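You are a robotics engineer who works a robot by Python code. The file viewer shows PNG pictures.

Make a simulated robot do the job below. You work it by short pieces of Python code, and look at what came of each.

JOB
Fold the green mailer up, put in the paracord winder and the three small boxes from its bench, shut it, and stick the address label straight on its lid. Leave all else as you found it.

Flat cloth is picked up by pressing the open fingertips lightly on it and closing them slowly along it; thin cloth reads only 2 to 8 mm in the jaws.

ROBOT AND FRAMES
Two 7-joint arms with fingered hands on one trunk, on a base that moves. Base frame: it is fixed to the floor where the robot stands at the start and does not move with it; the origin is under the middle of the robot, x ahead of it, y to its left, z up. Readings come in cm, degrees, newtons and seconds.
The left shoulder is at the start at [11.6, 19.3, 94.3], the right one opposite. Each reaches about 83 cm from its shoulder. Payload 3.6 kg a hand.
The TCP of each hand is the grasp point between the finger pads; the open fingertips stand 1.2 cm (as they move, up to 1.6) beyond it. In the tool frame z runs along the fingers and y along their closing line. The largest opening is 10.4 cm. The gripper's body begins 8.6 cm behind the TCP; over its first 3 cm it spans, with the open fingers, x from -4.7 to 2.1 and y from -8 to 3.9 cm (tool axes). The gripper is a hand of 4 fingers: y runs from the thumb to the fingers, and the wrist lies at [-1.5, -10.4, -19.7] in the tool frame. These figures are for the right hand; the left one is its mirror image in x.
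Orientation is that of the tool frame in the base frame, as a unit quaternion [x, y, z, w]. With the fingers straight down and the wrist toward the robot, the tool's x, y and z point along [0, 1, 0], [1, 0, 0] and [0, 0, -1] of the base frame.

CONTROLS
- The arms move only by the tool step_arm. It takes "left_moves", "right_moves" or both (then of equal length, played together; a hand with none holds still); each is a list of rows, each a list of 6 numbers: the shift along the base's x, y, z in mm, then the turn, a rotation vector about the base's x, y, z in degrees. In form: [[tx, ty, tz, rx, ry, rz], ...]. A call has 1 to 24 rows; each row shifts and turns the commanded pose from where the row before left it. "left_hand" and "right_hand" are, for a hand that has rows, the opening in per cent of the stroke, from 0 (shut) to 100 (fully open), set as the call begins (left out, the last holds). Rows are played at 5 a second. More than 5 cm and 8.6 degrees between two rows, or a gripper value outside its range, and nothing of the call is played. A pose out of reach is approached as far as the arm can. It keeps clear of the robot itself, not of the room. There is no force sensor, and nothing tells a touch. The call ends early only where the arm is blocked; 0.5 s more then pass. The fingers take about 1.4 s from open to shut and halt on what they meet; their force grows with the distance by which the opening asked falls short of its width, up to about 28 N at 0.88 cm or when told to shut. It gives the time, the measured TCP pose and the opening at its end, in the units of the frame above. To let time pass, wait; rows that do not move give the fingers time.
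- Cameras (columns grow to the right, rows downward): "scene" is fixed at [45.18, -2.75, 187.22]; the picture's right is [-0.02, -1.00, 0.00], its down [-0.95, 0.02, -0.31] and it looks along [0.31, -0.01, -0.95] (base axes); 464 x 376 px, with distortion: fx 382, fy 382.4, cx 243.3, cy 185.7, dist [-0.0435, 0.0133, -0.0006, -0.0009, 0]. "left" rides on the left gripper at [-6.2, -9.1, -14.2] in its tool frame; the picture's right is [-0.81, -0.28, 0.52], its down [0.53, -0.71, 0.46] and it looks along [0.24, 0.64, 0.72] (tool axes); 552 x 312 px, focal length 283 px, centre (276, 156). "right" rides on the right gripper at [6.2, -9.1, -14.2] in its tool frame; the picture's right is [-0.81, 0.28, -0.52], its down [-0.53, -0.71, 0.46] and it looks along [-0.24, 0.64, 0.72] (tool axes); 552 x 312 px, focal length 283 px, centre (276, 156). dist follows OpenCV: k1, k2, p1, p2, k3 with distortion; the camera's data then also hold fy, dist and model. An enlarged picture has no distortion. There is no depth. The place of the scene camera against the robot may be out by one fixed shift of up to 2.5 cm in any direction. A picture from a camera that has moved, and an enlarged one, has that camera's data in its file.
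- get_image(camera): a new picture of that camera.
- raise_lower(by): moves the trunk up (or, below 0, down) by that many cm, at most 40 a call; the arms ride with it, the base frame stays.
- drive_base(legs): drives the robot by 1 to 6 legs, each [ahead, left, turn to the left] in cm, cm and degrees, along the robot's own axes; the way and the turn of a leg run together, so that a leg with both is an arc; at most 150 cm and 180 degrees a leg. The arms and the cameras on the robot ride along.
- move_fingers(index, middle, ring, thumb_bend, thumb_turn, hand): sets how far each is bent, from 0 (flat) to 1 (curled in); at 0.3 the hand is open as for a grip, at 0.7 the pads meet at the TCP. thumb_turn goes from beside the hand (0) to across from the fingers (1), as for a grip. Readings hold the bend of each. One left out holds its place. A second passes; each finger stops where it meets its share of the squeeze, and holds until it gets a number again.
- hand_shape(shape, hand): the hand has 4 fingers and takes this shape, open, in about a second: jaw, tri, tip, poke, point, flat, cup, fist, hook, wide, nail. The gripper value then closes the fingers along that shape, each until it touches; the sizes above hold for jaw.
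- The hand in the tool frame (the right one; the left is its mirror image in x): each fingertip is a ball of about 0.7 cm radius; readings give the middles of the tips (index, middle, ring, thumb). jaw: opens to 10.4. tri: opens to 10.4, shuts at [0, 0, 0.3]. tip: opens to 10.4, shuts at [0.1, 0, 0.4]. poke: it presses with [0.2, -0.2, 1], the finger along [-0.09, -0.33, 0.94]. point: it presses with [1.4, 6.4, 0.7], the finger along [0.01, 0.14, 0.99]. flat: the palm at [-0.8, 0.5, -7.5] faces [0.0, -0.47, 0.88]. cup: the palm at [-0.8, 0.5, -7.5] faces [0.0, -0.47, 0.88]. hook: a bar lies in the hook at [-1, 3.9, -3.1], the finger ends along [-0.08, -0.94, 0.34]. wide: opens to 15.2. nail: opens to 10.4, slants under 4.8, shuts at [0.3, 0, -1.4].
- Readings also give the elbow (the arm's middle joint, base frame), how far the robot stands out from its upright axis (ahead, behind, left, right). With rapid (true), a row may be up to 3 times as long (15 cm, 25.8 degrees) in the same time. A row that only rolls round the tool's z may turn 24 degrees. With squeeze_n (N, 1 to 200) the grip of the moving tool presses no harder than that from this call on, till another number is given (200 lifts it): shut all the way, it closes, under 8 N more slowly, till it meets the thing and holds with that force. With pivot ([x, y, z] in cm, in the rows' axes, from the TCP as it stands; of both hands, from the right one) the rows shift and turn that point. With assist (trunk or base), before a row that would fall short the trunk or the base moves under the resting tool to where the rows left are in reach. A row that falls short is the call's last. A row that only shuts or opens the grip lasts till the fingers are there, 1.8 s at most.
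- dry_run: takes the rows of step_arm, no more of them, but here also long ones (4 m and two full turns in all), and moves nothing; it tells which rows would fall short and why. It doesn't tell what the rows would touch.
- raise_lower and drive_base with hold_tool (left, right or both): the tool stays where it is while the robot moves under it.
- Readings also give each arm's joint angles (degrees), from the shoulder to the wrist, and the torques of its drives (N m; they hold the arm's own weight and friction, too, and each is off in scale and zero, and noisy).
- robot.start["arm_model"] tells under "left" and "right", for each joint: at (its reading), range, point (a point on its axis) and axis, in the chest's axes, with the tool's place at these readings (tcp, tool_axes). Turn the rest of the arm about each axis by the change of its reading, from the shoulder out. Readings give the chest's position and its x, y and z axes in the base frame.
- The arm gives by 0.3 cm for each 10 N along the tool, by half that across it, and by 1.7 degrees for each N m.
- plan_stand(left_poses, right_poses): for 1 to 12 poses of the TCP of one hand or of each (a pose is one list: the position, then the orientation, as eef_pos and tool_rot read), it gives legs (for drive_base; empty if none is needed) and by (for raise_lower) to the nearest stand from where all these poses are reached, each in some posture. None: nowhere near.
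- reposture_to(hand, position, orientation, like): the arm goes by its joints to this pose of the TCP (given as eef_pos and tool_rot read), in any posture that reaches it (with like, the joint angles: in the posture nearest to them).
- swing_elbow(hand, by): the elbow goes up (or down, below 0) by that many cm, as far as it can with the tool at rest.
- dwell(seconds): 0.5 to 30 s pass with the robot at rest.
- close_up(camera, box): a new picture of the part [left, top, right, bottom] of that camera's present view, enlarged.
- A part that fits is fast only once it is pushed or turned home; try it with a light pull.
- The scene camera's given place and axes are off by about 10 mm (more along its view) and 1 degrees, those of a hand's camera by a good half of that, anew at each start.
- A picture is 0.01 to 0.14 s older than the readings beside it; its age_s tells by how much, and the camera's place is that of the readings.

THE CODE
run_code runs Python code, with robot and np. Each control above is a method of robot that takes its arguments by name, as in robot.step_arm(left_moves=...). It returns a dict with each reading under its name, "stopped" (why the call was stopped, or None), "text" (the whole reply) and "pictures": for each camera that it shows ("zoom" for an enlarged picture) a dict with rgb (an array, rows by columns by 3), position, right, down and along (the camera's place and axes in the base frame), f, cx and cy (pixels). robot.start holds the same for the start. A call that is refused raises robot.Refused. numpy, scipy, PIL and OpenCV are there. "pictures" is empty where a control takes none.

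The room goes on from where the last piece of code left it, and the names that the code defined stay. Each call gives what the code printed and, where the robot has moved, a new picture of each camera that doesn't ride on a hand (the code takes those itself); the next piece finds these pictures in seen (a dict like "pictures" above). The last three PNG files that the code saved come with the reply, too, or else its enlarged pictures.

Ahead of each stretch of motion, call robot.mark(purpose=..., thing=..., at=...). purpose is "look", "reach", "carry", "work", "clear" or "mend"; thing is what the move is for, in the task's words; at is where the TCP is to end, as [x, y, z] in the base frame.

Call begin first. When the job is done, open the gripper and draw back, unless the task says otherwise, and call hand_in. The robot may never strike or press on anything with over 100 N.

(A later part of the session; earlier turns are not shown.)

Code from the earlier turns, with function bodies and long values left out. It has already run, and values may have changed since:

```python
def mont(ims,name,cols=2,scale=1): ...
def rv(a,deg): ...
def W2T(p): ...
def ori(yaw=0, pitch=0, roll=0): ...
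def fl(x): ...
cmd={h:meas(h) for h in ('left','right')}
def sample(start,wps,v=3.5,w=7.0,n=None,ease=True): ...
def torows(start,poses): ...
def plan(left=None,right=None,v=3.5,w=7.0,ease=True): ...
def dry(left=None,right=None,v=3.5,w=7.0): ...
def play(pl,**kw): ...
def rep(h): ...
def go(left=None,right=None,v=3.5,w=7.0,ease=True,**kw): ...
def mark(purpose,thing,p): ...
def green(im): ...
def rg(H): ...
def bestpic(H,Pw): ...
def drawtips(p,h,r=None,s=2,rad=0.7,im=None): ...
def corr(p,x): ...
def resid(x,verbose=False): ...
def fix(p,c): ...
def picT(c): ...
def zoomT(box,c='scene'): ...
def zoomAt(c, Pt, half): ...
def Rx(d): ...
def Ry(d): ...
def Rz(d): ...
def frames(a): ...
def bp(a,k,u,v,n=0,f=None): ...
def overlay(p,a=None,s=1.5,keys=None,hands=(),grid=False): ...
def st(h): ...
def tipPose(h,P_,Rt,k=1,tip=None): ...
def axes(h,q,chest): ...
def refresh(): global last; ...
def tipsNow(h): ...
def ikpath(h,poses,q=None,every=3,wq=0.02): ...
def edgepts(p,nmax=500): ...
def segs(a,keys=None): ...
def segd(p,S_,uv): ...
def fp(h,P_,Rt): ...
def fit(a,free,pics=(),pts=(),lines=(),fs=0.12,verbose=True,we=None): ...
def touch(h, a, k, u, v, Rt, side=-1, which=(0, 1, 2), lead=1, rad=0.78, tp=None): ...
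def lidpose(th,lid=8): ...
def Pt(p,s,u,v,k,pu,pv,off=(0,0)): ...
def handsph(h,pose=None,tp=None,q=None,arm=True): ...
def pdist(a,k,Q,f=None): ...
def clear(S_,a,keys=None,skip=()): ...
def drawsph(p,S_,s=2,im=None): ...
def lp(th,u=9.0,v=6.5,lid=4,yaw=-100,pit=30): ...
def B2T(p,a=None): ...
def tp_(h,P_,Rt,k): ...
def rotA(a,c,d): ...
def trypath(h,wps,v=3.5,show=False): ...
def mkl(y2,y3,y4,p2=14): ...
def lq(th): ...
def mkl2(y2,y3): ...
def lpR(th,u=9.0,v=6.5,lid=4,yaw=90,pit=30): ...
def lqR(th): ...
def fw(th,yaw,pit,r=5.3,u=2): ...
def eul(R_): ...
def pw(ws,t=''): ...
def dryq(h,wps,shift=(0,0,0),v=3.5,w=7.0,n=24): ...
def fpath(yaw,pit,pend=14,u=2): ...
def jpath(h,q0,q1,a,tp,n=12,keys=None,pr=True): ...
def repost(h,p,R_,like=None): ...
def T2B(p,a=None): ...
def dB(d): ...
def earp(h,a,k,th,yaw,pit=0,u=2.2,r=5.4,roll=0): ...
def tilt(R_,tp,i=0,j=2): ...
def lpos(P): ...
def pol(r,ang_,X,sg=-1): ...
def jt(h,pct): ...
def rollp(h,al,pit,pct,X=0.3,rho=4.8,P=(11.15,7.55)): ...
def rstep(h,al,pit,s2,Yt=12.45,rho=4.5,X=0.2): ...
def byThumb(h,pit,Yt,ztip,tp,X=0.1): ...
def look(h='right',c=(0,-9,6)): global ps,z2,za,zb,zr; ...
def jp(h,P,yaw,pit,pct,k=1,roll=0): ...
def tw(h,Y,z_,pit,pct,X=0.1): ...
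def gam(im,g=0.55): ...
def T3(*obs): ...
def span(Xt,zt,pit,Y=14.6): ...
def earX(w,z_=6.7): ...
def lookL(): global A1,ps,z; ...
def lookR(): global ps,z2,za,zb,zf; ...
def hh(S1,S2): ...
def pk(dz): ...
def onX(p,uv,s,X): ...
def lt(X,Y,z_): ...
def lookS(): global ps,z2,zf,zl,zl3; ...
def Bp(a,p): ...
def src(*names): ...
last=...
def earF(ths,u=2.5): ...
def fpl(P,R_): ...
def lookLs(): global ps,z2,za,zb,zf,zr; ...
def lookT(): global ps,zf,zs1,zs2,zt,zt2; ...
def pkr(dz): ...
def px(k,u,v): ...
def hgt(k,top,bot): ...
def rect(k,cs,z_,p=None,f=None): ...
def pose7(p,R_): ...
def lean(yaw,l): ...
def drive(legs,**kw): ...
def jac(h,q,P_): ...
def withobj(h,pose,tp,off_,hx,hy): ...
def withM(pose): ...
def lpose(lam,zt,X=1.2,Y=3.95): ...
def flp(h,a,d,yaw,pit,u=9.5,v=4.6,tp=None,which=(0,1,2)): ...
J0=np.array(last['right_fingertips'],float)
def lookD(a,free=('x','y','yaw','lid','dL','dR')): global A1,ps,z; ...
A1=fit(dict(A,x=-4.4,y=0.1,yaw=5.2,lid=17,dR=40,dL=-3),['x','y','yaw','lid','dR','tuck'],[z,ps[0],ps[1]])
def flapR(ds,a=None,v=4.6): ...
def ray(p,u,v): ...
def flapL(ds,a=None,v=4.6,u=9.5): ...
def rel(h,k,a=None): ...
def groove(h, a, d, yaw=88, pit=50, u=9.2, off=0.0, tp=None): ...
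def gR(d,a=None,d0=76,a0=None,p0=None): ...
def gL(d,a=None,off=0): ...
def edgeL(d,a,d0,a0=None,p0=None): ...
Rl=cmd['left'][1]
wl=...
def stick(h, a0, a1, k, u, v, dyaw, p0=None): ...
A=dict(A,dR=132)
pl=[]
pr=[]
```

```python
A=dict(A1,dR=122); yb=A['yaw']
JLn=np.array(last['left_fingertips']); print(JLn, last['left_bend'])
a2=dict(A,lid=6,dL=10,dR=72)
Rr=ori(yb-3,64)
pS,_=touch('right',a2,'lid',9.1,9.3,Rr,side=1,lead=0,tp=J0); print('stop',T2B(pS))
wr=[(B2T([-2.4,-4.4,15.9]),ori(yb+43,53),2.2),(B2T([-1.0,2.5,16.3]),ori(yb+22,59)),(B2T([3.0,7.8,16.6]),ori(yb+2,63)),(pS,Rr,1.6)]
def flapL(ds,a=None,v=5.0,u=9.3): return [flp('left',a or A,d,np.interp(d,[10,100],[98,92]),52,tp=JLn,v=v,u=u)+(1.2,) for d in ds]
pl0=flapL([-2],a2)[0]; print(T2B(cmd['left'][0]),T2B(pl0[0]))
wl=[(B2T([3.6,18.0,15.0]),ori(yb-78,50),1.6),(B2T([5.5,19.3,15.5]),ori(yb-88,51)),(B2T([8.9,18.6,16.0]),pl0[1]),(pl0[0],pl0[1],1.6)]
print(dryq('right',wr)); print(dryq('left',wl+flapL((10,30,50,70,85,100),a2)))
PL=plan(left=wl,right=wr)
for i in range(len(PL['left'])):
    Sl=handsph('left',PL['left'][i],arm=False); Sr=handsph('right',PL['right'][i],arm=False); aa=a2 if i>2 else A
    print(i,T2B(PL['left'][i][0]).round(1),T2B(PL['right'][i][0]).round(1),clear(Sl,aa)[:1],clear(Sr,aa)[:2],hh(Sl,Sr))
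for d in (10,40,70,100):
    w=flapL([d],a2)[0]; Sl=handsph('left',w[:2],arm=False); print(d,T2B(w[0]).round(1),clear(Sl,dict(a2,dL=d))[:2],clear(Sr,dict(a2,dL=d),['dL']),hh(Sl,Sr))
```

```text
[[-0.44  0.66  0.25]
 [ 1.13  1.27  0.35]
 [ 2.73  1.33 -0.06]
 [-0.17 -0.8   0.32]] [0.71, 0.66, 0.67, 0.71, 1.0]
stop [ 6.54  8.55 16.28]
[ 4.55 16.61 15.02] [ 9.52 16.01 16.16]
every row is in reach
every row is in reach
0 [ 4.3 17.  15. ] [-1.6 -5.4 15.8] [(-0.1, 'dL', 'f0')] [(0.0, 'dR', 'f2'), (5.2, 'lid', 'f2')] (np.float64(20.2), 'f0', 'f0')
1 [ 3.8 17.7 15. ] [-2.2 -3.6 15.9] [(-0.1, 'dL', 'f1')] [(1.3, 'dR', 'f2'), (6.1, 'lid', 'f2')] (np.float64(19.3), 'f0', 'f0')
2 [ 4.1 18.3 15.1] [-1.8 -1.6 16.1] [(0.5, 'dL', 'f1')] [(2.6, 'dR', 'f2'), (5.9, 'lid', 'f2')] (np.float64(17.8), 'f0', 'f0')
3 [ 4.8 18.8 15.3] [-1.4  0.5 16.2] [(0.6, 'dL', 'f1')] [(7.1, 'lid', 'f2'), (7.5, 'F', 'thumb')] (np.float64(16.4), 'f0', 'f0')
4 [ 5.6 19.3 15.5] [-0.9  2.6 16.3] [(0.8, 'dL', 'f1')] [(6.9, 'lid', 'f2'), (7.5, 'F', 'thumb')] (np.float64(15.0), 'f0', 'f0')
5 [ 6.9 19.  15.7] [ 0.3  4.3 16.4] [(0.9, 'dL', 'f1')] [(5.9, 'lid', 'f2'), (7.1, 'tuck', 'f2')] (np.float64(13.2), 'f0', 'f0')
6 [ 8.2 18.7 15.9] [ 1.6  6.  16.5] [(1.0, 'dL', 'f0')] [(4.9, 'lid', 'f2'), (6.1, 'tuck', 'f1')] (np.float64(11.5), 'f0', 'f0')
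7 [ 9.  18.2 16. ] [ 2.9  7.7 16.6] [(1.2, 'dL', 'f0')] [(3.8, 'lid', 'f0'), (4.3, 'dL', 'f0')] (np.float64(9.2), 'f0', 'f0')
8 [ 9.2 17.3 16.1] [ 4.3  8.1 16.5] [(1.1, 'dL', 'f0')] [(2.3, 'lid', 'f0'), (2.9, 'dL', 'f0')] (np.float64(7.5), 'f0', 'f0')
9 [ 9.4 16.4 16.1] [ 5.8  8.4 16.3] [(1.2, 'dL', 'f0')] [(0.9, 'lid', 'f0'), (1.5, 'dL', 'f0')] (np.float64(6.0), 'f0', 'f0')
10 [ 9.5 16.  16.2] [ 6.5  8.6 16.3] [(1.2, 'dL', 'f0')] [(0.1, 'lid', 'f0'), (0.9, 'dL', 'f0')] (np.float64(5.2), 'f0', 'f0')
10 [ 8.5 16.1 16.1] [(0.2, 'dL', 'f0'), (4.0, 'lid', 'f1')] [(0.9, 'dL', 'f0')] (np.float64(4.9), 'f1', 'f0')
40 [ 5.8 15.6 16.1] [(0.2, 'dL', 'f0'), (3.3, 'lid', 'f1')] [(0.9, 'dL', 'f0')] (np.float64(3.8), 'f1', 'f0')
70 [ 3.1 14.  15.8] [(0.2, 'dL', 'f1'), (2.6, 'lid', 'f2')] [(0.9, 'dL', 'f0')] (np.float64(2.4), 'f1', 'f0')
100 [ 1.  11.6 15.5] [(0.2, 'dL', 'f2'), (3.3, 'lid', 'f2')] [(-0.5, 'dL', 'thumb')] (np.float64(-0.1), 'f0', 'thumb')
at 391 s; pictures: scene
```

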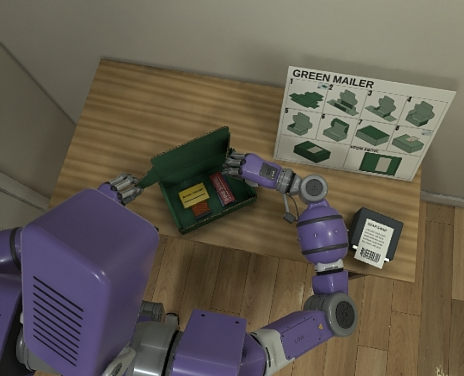

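```python
wl=[(B2T([3.7,18.3,15.0]),ori(yb-77,50),1.6),(B2T([5.5,19.8,15.5]),ori(yb-87,51)),(B2T([8.9,19.0,16.0]),pl0[1]),(pl0[0],pl0[1],1.6)]
mark('mend','mailer lid beside the left dust flap',pS)
r=go(left=wl,right=wr)
lookD(a2,('x','y','yaw','lid','dL','dR'))
print(rel('left','dL',A1)); print(rel('right','lid',A1))
```

```text
left t 393.6 at [-6.28 12.04 15.92] err [ 0.12 -0.1  -0.24] rot err [-0.1  0.2  0.1] w 0.09 q [28.7, 45.9, -4.9, 118.3, 116.9, -40.5, -63.4]
right t 393.6 at [-4.38  4.46 16.47] err [-0.06  0.09  0.19] rot err [-0.2  0.3  0.1] w 0.01 q [49.9, 35.2, -59.1, 127.3, 128.5, 34.9, -99.3]
{'x': -4.25, 'y': -6.08, 'yaw': 38.51, 'lid': 6.12, 'dL': 9.2, 'dR': 74.28} median res 0.073 n 672
[[ 9.02  4.1  -1.96]
 [ 9.45  3.19 -3.21]
 [ 9.58  3.02 -4.86]
 [ 7.83  4.82 -2.6 ]]
[[8.85 9.4  0.88]
 [7.17 9.34 1.25]
 [5.68 9.71 1.44]
 [8.28 8.79 1.49]]
at 394 s; pictures: scene, a.png
```

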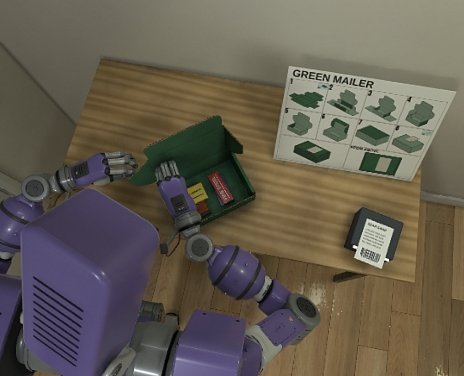

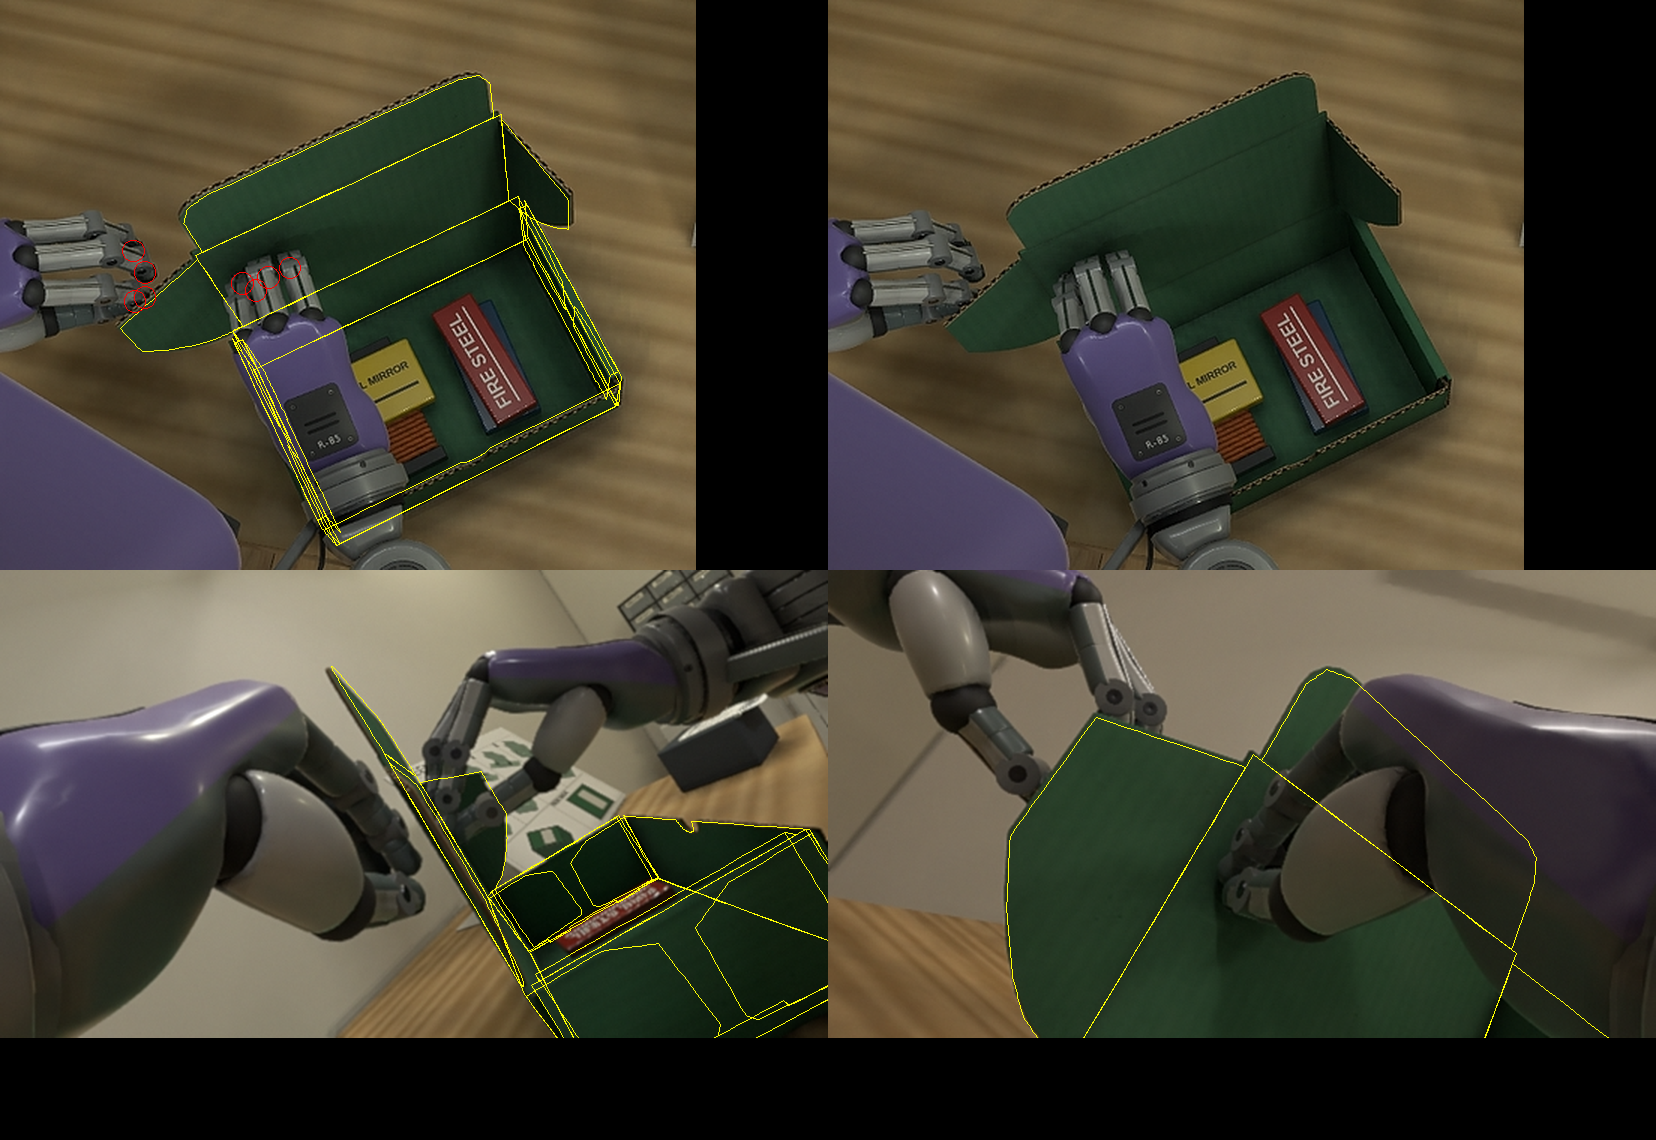

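```python
A=dict(A1); yb=A['yaw']
w=flapL((9,18,27,36,45,54),v=5.3); w=[(x[0],x[1],0.9) for x in w]
print(dryq('left',w+flapL((70,85,100),v=5.0)))
pl=sample(cmd['left'],w); pr=sample(cmd['right'],[(cmd['right'][0]+dB([0.15,0.45,0]),None)],n=2,ease=False); pr+=[pr[-1]]*(len(pl)-2)
mark('work','left dust flap of the mailer',w[-1][0])
r=play({'left':pl,'right':pr})
lookD(dict(A,dL=48),('x','y','yaw','lid','dL','dR'))
print(rel('left','dL',A1)); print(rel('right','lid',A1))
```

```text
every row is in reach
left t 395.5 at [-10.25   8.52  15.91] err [ 0.06  0.06 -0.05] rot err [-0.2  0.3  0.2] w 0.0 q [20.2, 50.1, -9.0, 131.6, 104.3, -24.1, -53.8]
right t 395.5 at [-4.46  4.84 16.46] err [0.02 0.02 0.18] rot err [-0.1  0.2  0.2] w 0.01 q [49.6, 34.8, -59.5, 127.3, 128.1, 35.1, -99.5]
{'x': -4.35, 'y': -6.07, 'yaw': 39.16, 'lid': 6.25, 'dL': 57.26, 'dR': 73.82} median res 0.062 n 792
[[ 9.19  5.41 -1.38]
 [ 9.55  3.71 -1.57]
 [ 9.67  2.45 -2.64]
 [ 7.93  5.32 -2.27]]
[[9.06 9.39 0.52]
 [7.37 9.33 0.9 ]
 [5.89 9.69 1.11]
 [8.49 8.77 1.13]]
at 396 s; pictures: scene, a.png
```

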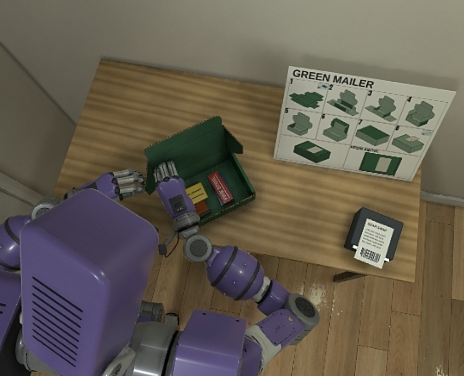

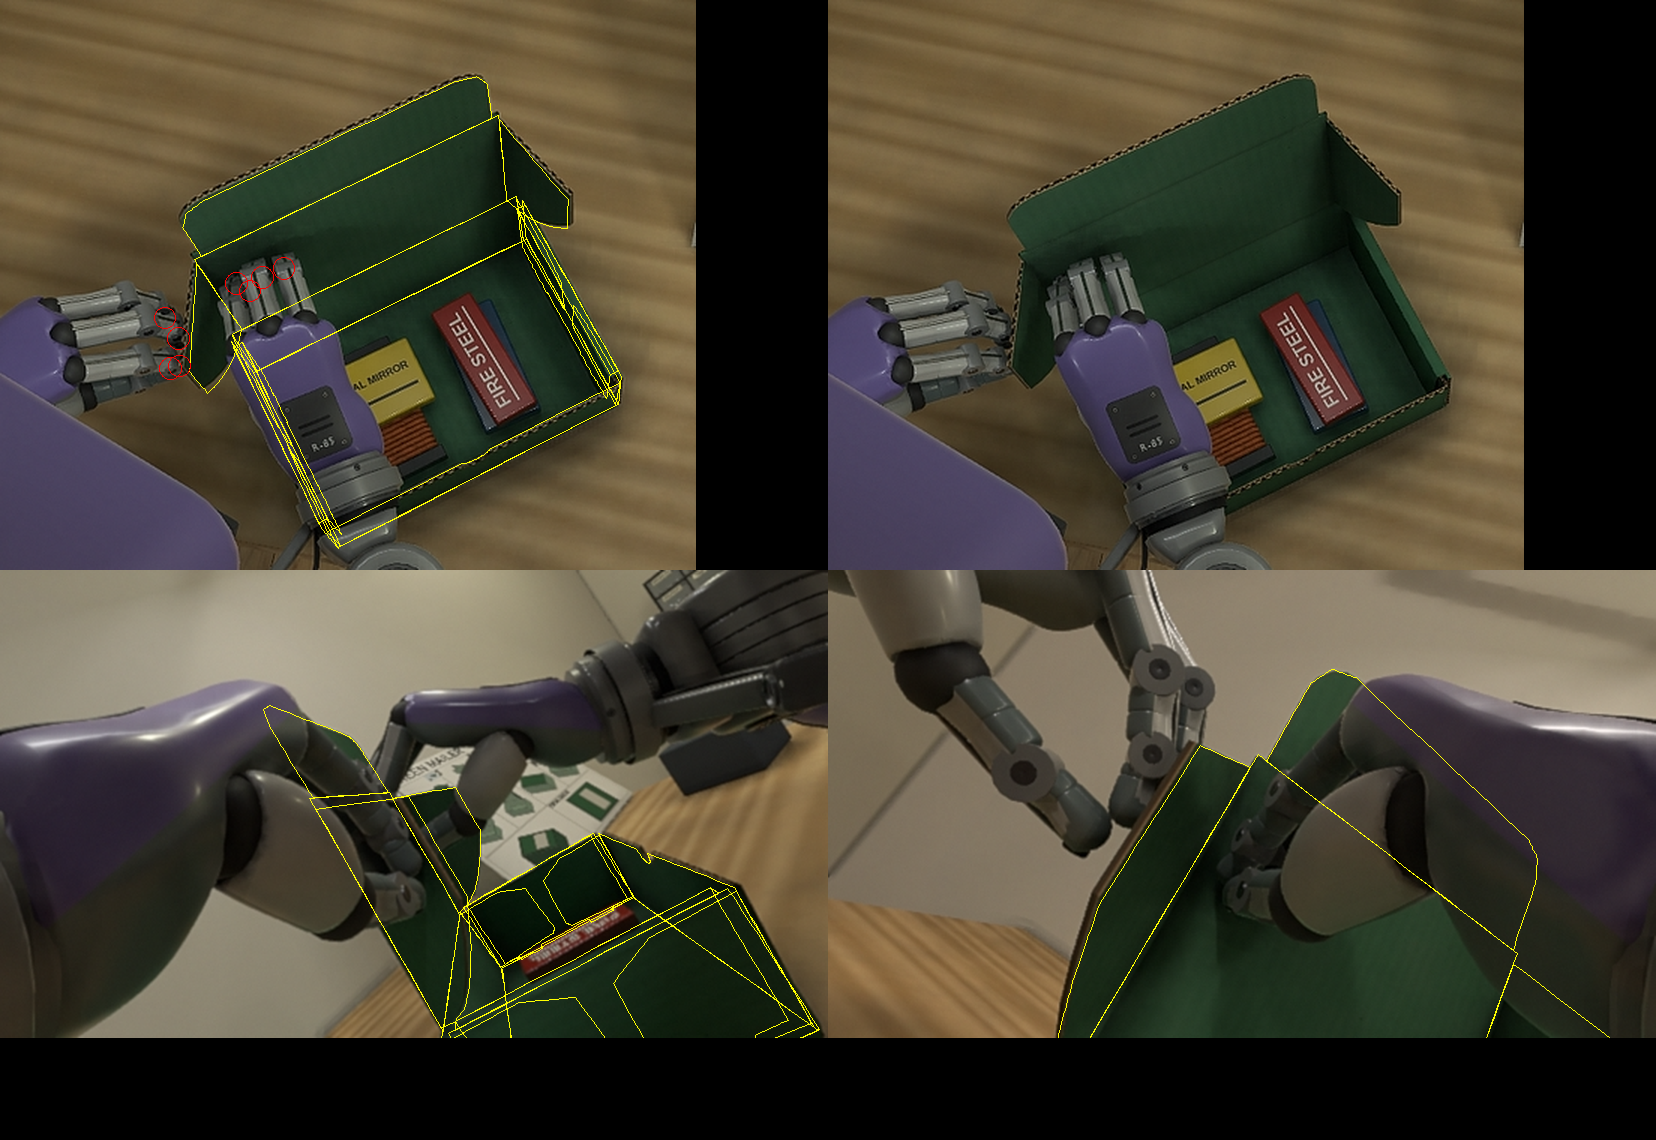

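```python
A=dict(A1); yb=A['yaw']; JLn=np.array(last['left_fingertips']); print(JLn)
def flapL(ds,a=None,v=5.0,u=9.3): return [flp('left',a or A,d-3,np.interp(d,[57,100],[95,90]),52,tp=JLn,v=np.interp(d,[57,90],[5.1,v]),u=u)+(1.2,) for d in ds]
wf=flapL((66,76,86,96),v=4.6)
for w in wf: print(T2B(w[0]).round(2))
print(T2B(cmd['left'][0]),dryq('left',wf))
def tuckL(t,a,v,y=7.6):
    R_=rv(dB([0,1,0]),-np.interp(t,[0,45,100],[0,3,18]))@ori(a['yaw']-np.interp(t,[0,100],[114,100]),np.interp(t,[0,100],[42,34]))
    b=dict(a,tuck=t); p,_=touch('left',b,'tuck',y,v,R_,side=-1,which=(0,1,2,3),lead=0,rad=1.05,tp=JLn); return p,R_
a3=dict(A,dL=55,lid=7)
Rs=ori(yb-3,80)
def stopR(u,a=a3,y=6.8): return touch('right',a,'lid',y,u,Rs,side=1,lead=0,tp=J0,rad=0.62)
for t,v,u in ((-8,5.9,11.5),(0,5.9,11.5),(25,5.4,11.5),(50,5.0,11.2),(75,5.0,9.6),(100,5.0,8.0)):
    w=tuckL(t,a3,v); b=dict(a3,tuck=max(t,0)); Sl=handsph('left',w,arm=False); Sr=handsph('right',stopR(u),arm=False)
    o,U,V,N=frames(b)['tuck']; 
    print(t,T2B(w[0]).round(1),((w[0]+JLn@w[1].T-o)@N).round(1),clear(Sl,b)[:3],clear(Sr,b)[:3],hh(Sl,Sr))
```

```text
[[-0.54  0.63  0.16]
 [ 1.05  1.32  0.39]
 [ 2.66  1.23 -0.01]
 [-0.01 -0.81  0.33]]
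[ 3.7  14.43 15.83]
[ 2.99 13.82 15.73]
[ 2.4  13.12 15.65]
[ 1.85 12.29 15.58]
[ 4.56 15.04 15.96] every row is in reach
-8 [ 9.9  7.9 27.2] [-1.9 -3.1 -4.7 -2.7] [(1.1, 'tuck', 'f0'), (4.6, 'lid', 'thumb'), (5.6, 'dL', 'thumb')] [(-0.1, 'lid', 'f0'), (1.7, 'tuck', 'f1'), (2.7, 'oL', 'cam')] (np.float64(6.0), 'f0', 'f1')
0 [ 9.1  7.9 27.3] [-1.  -2.2 -3.9 -1.9] [(0.3, 'tuck', 'f0'), (4.4, 'lid', 'thumb'), (5.5, 'dL', 'thumb')] [(-0.1, 'lid', 'f0'), (1.7, 'tuck', 'f1'), (2.7, 'oL', 'cam')] (np.float64(5.6), 'f0', 'f1')
25 [ 6.7  8.  26.7] [-1.  -2.3 -3.9 -1.4] [(0.3, 'tuck', 'f0'), (3.6, 'lid', 'thumb'), (4.7, 'dL', 'thumb')] [(-0.1, 'lid', 'f0'), (1.7, 'tuck', 'f1'), (2.7, 'oL', 'cam')] (np.float64(3.9), 'thumb', 'f1')
50 [ 5.1  8.  25.6] [-1.3 -2.3 -3.6 -1. ] [(0.3, 'tuck', 'thumb'), (3.1, 'lid', 'thumb'), (4.1, 'dL', 'thumb')] [(-0.1, 'lid', 'f0'), (1.0, 'tuck', 'f1'), (2.4, 'oL', 'cam')] (np.float64(2.6), 'thumb', 'f0')
75 [ 3.7  8.1 24.3] [-1.6 -2.4 -3.3 -1.1] [(0.3, 'tuck', 'thumb'), (3.3, 'lid', 'thumb'), (3.9, 'dL', 'thumb')] [(-0.1, 'lid', 'f0'), (1.0, 'oL', 'cam'), (1.1, 'tuck', 'f1')] (np.float64(2.6), 'thumb', 'f0')
100 [ 2.9  8.1 22.5] [-1.9 -2.3 -2.7 -1. ] [(0.3, 'tuck', 'thumb'), (2.6, 'lid', 'f2'), (3.1, 'dL', 'thumb')] [(-0.1, 'lid', 'f0'), (0.0, 'oL', 'cam'), (0.1, 'F', 'cam')] (np.float64(2.3), 'thumb', 'f0')
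at 396 s; pictures: scene
```

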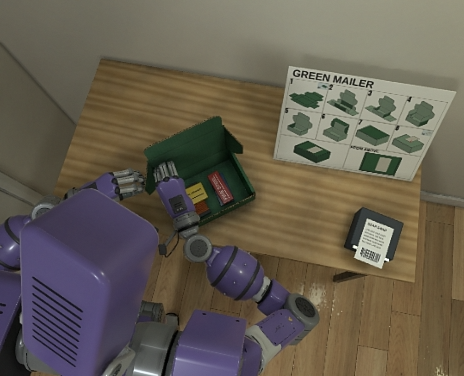

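```python
Rs=ori(yb-1,78)
wf=flapL((63,70,77,84,90,96,99),v=4.7)
pl=[w[:2] for w in wf]
pr=[cmd['right']]*3+sample(cmd['right'],[stopR(11.5)],n=4,ease=False)
print(dryq('right',[stopR(11.5),stopR(9.3)]))
mark('work','left dust flap of the mailer',pl[-1][0])
r=play({'left':pl,'right':pr})
lookD(dict(A,dL=95),('x','y','yaw','lid','dL','dR'))
print(rel('left','dL',A1)); print(rel('right','lid',A1))
```

```text
every row is in reach
left t 397.4 at [-10.5    4.3   15.51] err [ 0.19  0.06 -0.05] rot err [-0.5  0.3 -0.3] w 0.09 q [22.1, 43.2, -16.8, 137.1, 64.5, -21.2, -22.2]
right t 397.4 at [-3.11  2.93 18.46] err [0.1  0.04 0.12] rot err [0.1 0.  0.2] w 0.01 q [41.3, 32.3, -47.2, 118.8, 77.5, 21.3, -51.2]
{'x': -1.86, 'y': -8.83, 'yaw': 42.38, 'lid': 6.34, 'dL': 61.41, 'dR': 74.14} median res 0.065 n 568
[[ 8.95  7.23 -1.09]
 [ 9.19  5.82 -1.26]
 [ 9.32  4.39 -2.29]
 [ 7.59  7.28 -2.02]]
[[10.06 11.5   0.3 ]
 [ 8.37 11.39  0.63]
 [ 6.89 11.72  0.89]
 [ 9.47 10.77  0.73]]
at 398 s; pictures: scene, a.png
```

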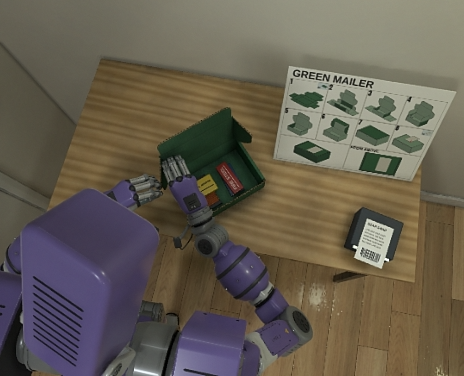

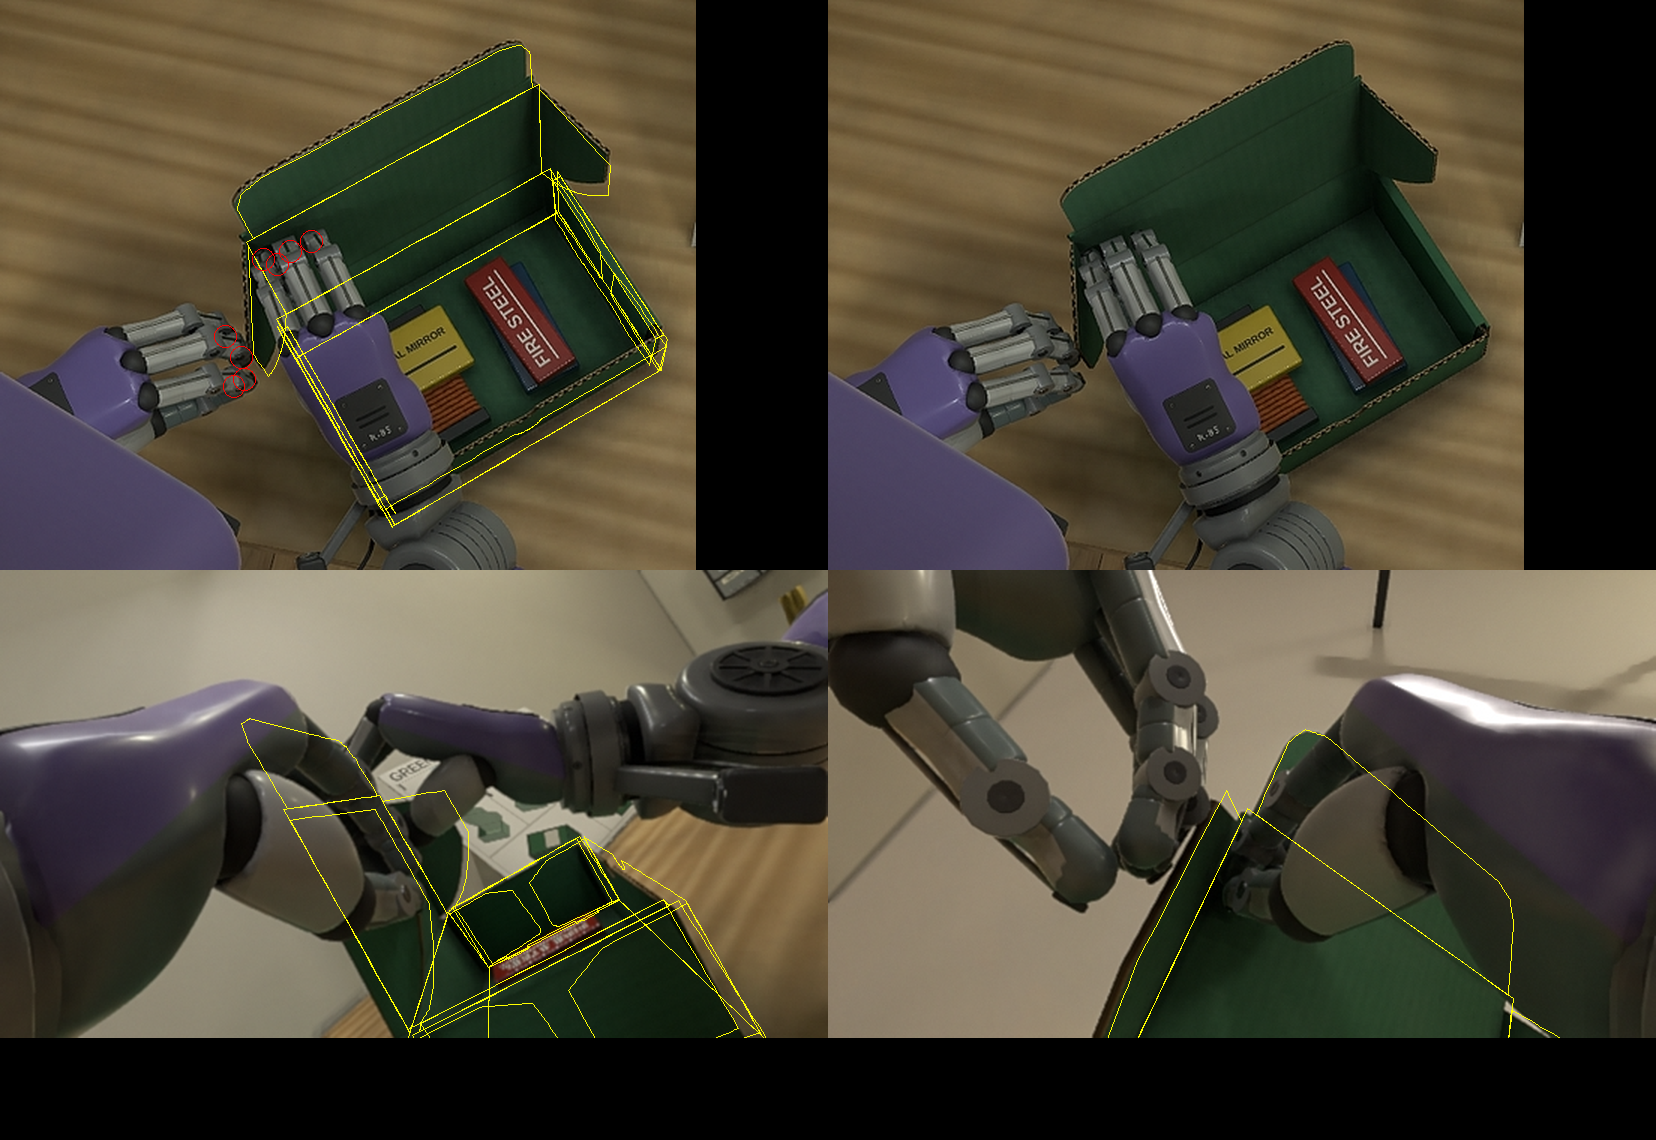

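```python
z=zoomAt('scene',[-1,-6,10],24); ps=[picT(c) for c in ('left','right')]
A2=fit(dict(A1,roll=0.5),['x','y','z','yaw','roll','pitch','lid','dL','dR'],[z,ps[0],ps[1]])
mont([overlay(z,A2,1.5,hands=['left','right']),gam(overlay(z,None,1.5)),overlay(ps[0],A2,1.5),overlay(ps[1],A2,1.5)],'a.png')
print(rel('left','dL',A2)); print(rel('right','lid',A2)); st('left');st('right')
```

```text
{'x': -1.79, 'y': -9.72, 'z': -1.93, 'yaw': 40.73, 'roll': -2.23, 'pitch': 6.58, 'lid': 9.55, 'dL': 62.97, 'dR': 65.98} median res 0.08 n 577
[[12.11  8.33 -0.78]
 [12.41  6.93 -0.93]
 [12.65  5.5  -1.94]
 [10.81  8.33 -1.79]]
[[10.16 14.8   1.58]
 [ 8.46 14.6   1.86]
 [ 6.96 14.86  2.1 ]
 [ 9.58 14.02  1.95]]
left bend [0.71, 0.66, 0.67, 0.69, 1.0] tips [[-0.4, 0.78, 0.19], [0.94, 1.28, 0.36], [2.66, 1.23, -0.01], [-0.01, -0.81, 0.33]] tq [3.75, 7.73, 5.46, 6.75, 0.35, 1.12, -0.03] 
 tipsT [[-10.41, 3.56, 16.01], [-9.09, 4.06, 16.29], [-7.95, 5.39, 16.46], [-10.66, 4.47, 14.67]]
right bend [0.71, 0.71, 0.71, 0.71, 1.0] tips [[0.57, 0.33, 0.39], [-1.14, 0.17, 0.21], [-2.64, 0.46, -0.02], [-0.05, -0.47, 0.18]] tq [6.36, 1.07, 4.75, 6.41, -0.06, 0.73, 0.1] 
 tipsT [[-3.11, 3.65, 18.7], [-2.21, 2.18, 18.58], [-1.41, 0.9, 18.91], [-3.01, 2.94, 17.96]]
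at 398 s; pictures: a.png
```

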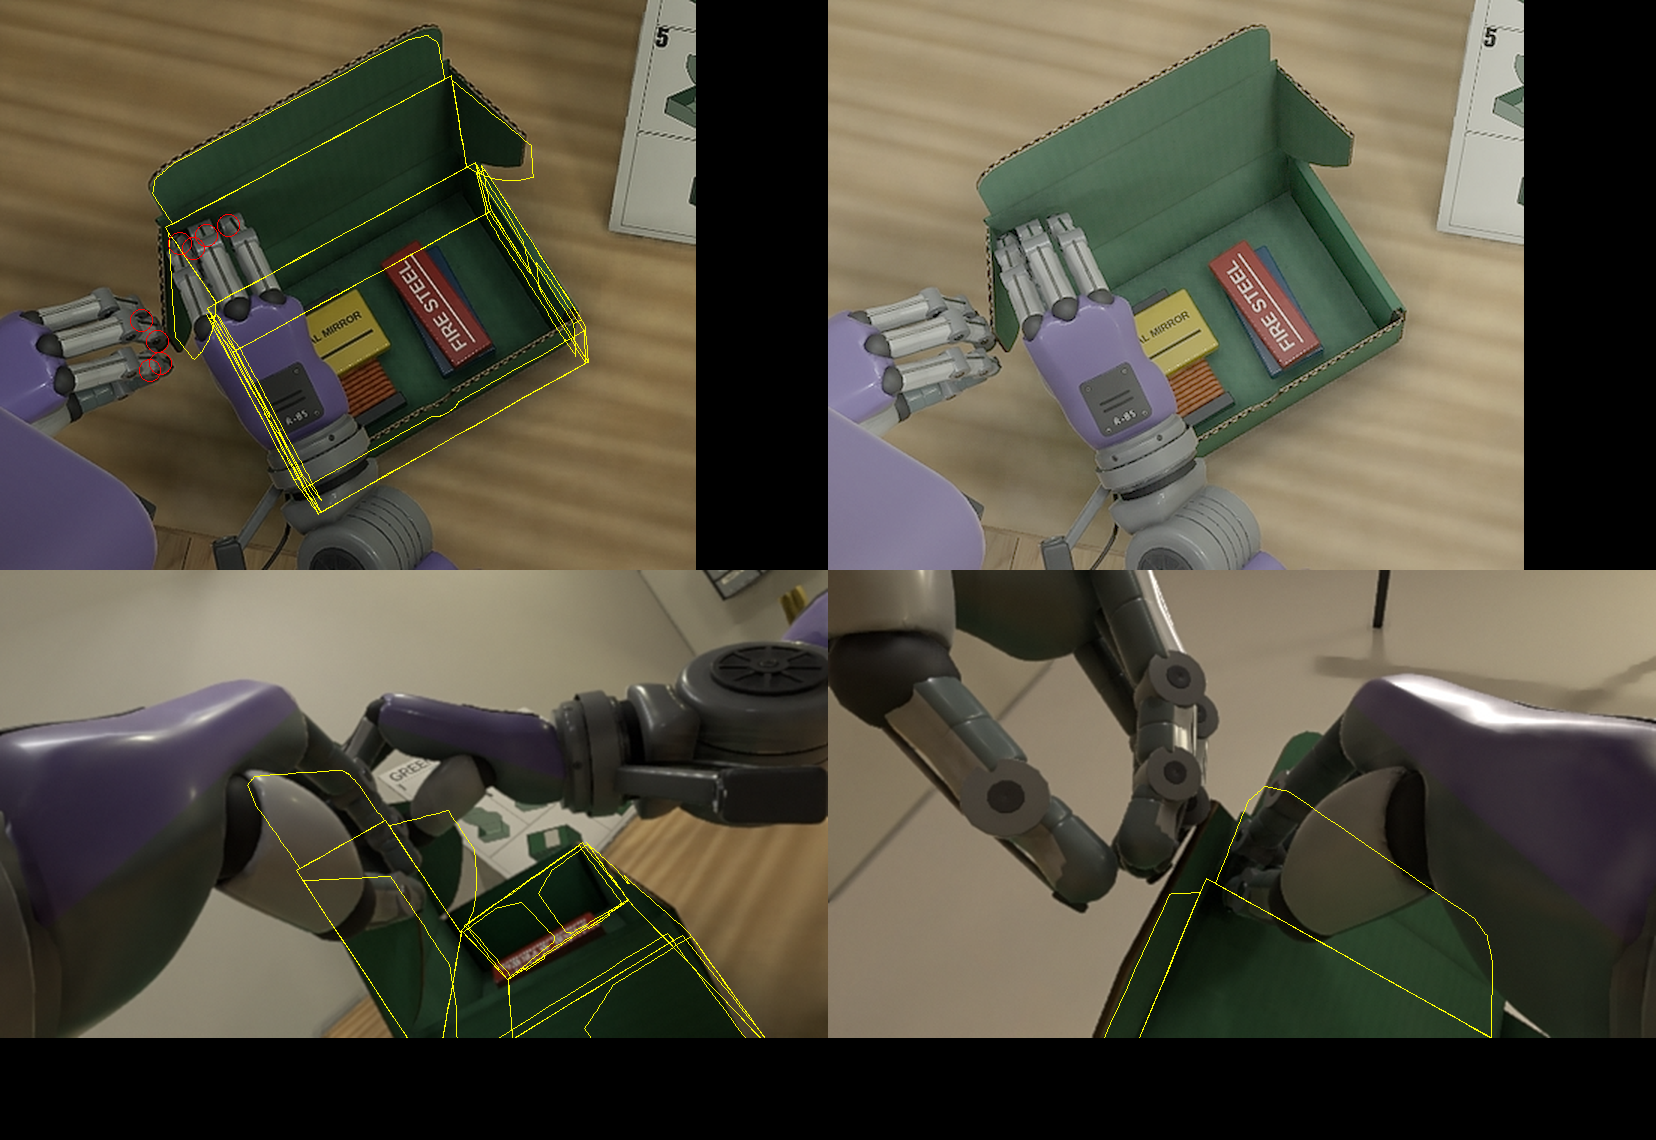

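```python
def q(x,y,ox=828,oy=0): return np.array([(x-ox)/1.5,(y-oy)/1.5])
pts=[(z,q(1353,136),'dR',11.55,6.35),(z,q(1351,165),'dR',6.4,6.35),(z,q(1274,64),'lid',-10.5,14.5),(z,q(1399,313),'F',-11.28,7.2),(z,q(1290,157),'lid',-10.5,0),(z,q(990,222),'lid',10.5,14.5),(z,q(1004,349),'dL',6.4,6.35),(z,q(1287,194),'base',-10.73,7.35),
     (ps[0],q(582,843,0,570),'sR',-7.08,0.3),(ps[0],q(445,915,0,570),'sR',7.08,0.3)]
A2=fit(dict(A1,x=-1.3,y=-8.6,yaw=43.5),['x','y','yaw','lid','dL','dR'],[],pts,fs=0.3)
A2=fit(A2,['x','y','yaw','lid','dL','dR'],[z,ps[0],ps[1]],pts)
A3=fit(A2,['x','y','z','yaw','roll','pitch','lid','dL','dR'],[z,ps[0],ps[1]],pts)
mont([overlay(z,A2,1.5,hands=['left','right']),overlay(z,A3,1.5),overlay(ps[0],A3,1.5),overlay(ps[1],A3,1.5)],'a.png')
print(rel('left','dL',A3)); print(rel('right','lid',A3))
```

```text
{'x': -1.2, 'y': -7.94, 'yaw': 42.37, 'lid': 8.5, 'dL': 60.97, 'dR': 67.39} median res 0.148 n 20
{'x': -1.09, 'y': -8.11, 'yaw': 43.42, 'lid': 9.1, 'dL': 63.27, 'dR': 70.48} median res 0.02 n 597
{'x': -1.63, 'y': -8.66, 'z': 0.53, 'yaw': 43.9, 'roll': 0.26, 'pitch': 10.16, 'lid': 18.91, 'dL': 63.53, 'dR': 68.97} median res 0.03 n 597
[[10.24  7.74 -1.14]
 [10.43  6.31 -1.23]
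 [10.48  4.82 -2.16]
 [ 8.86  7.78 -2.04]]
[[ 9.99 12.58  0.91]
 [ 8.31 12.49  1.29]
 [ 6.83 12.85  1.58]
 [ 9.41 11.88  1.39]]
at 398 s; pictures: a.png
```

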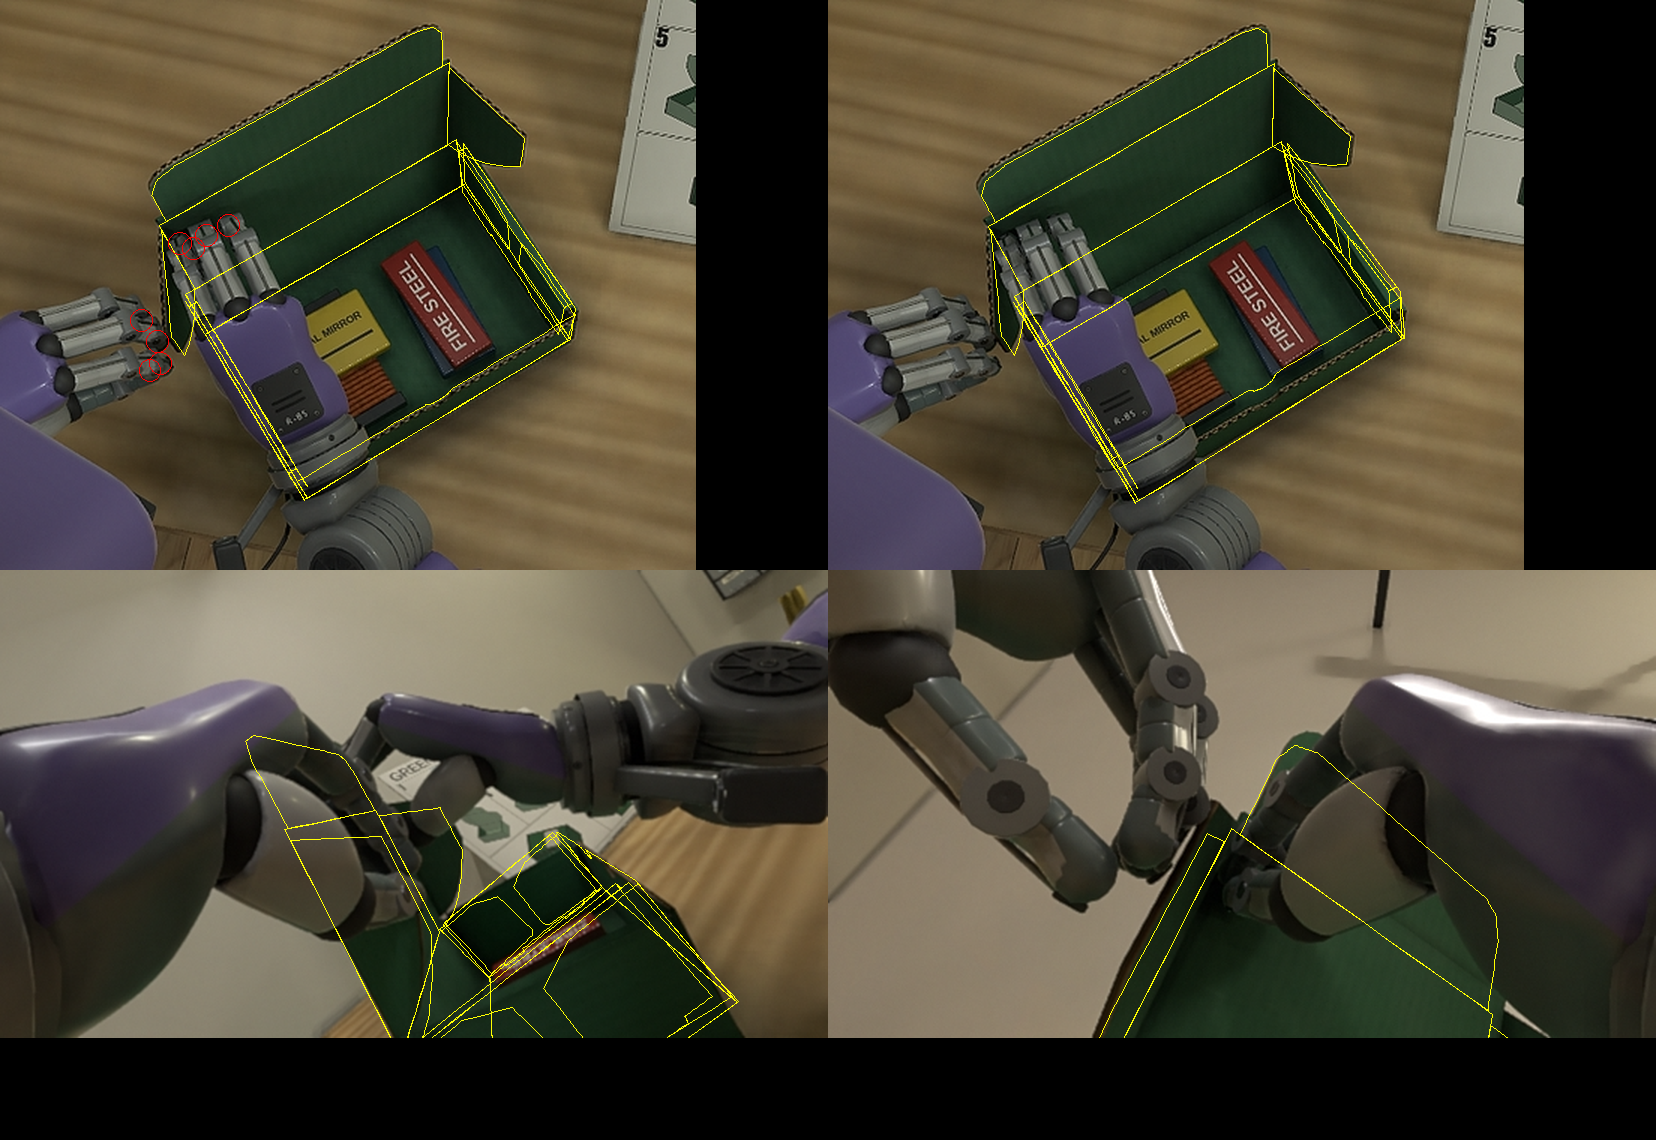

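```python
A=dict(A2); yb=A['yaw']; print(rel('left','dL')); print(rel('right','lid')); print(rel('right','dL'))
Pc=B2T([7.0,11.0,7.6])
z2=zoomAt('left',Pc,3.5); z3=zoomAt('right',Pc,4); z4=zoomAt('scene',B2T([7.0,-11.0,7.6]),5); z5=zoomAt('right',B2T([7,10,18]),5)
mont([gam(gam(overlay(q_,None,1.5))) for q_ in (z2,z3,z4,z5)],'a.png')
```

```text
[[ 9.28  7.48 -1.14]
 [ 9.46  6.06 -1.25]
 [ 9.5   4.58 -2.2 ]
 [ 7.9   7.55 -2.04]]
[[ 9.93 11.57  0.62]
 [ 8.25 11.47  0.98]
 [ 6.77 11.82  1.26]
 [ 9.35 10.86  1.09]]
[[11.57  0.29  0.78]
 [11.47 -0.14  2.45]
 [11.82 -0.56  3.9 ]
 [10.86  0.46  1.52]]
at 398 s; pictures: a.png
```

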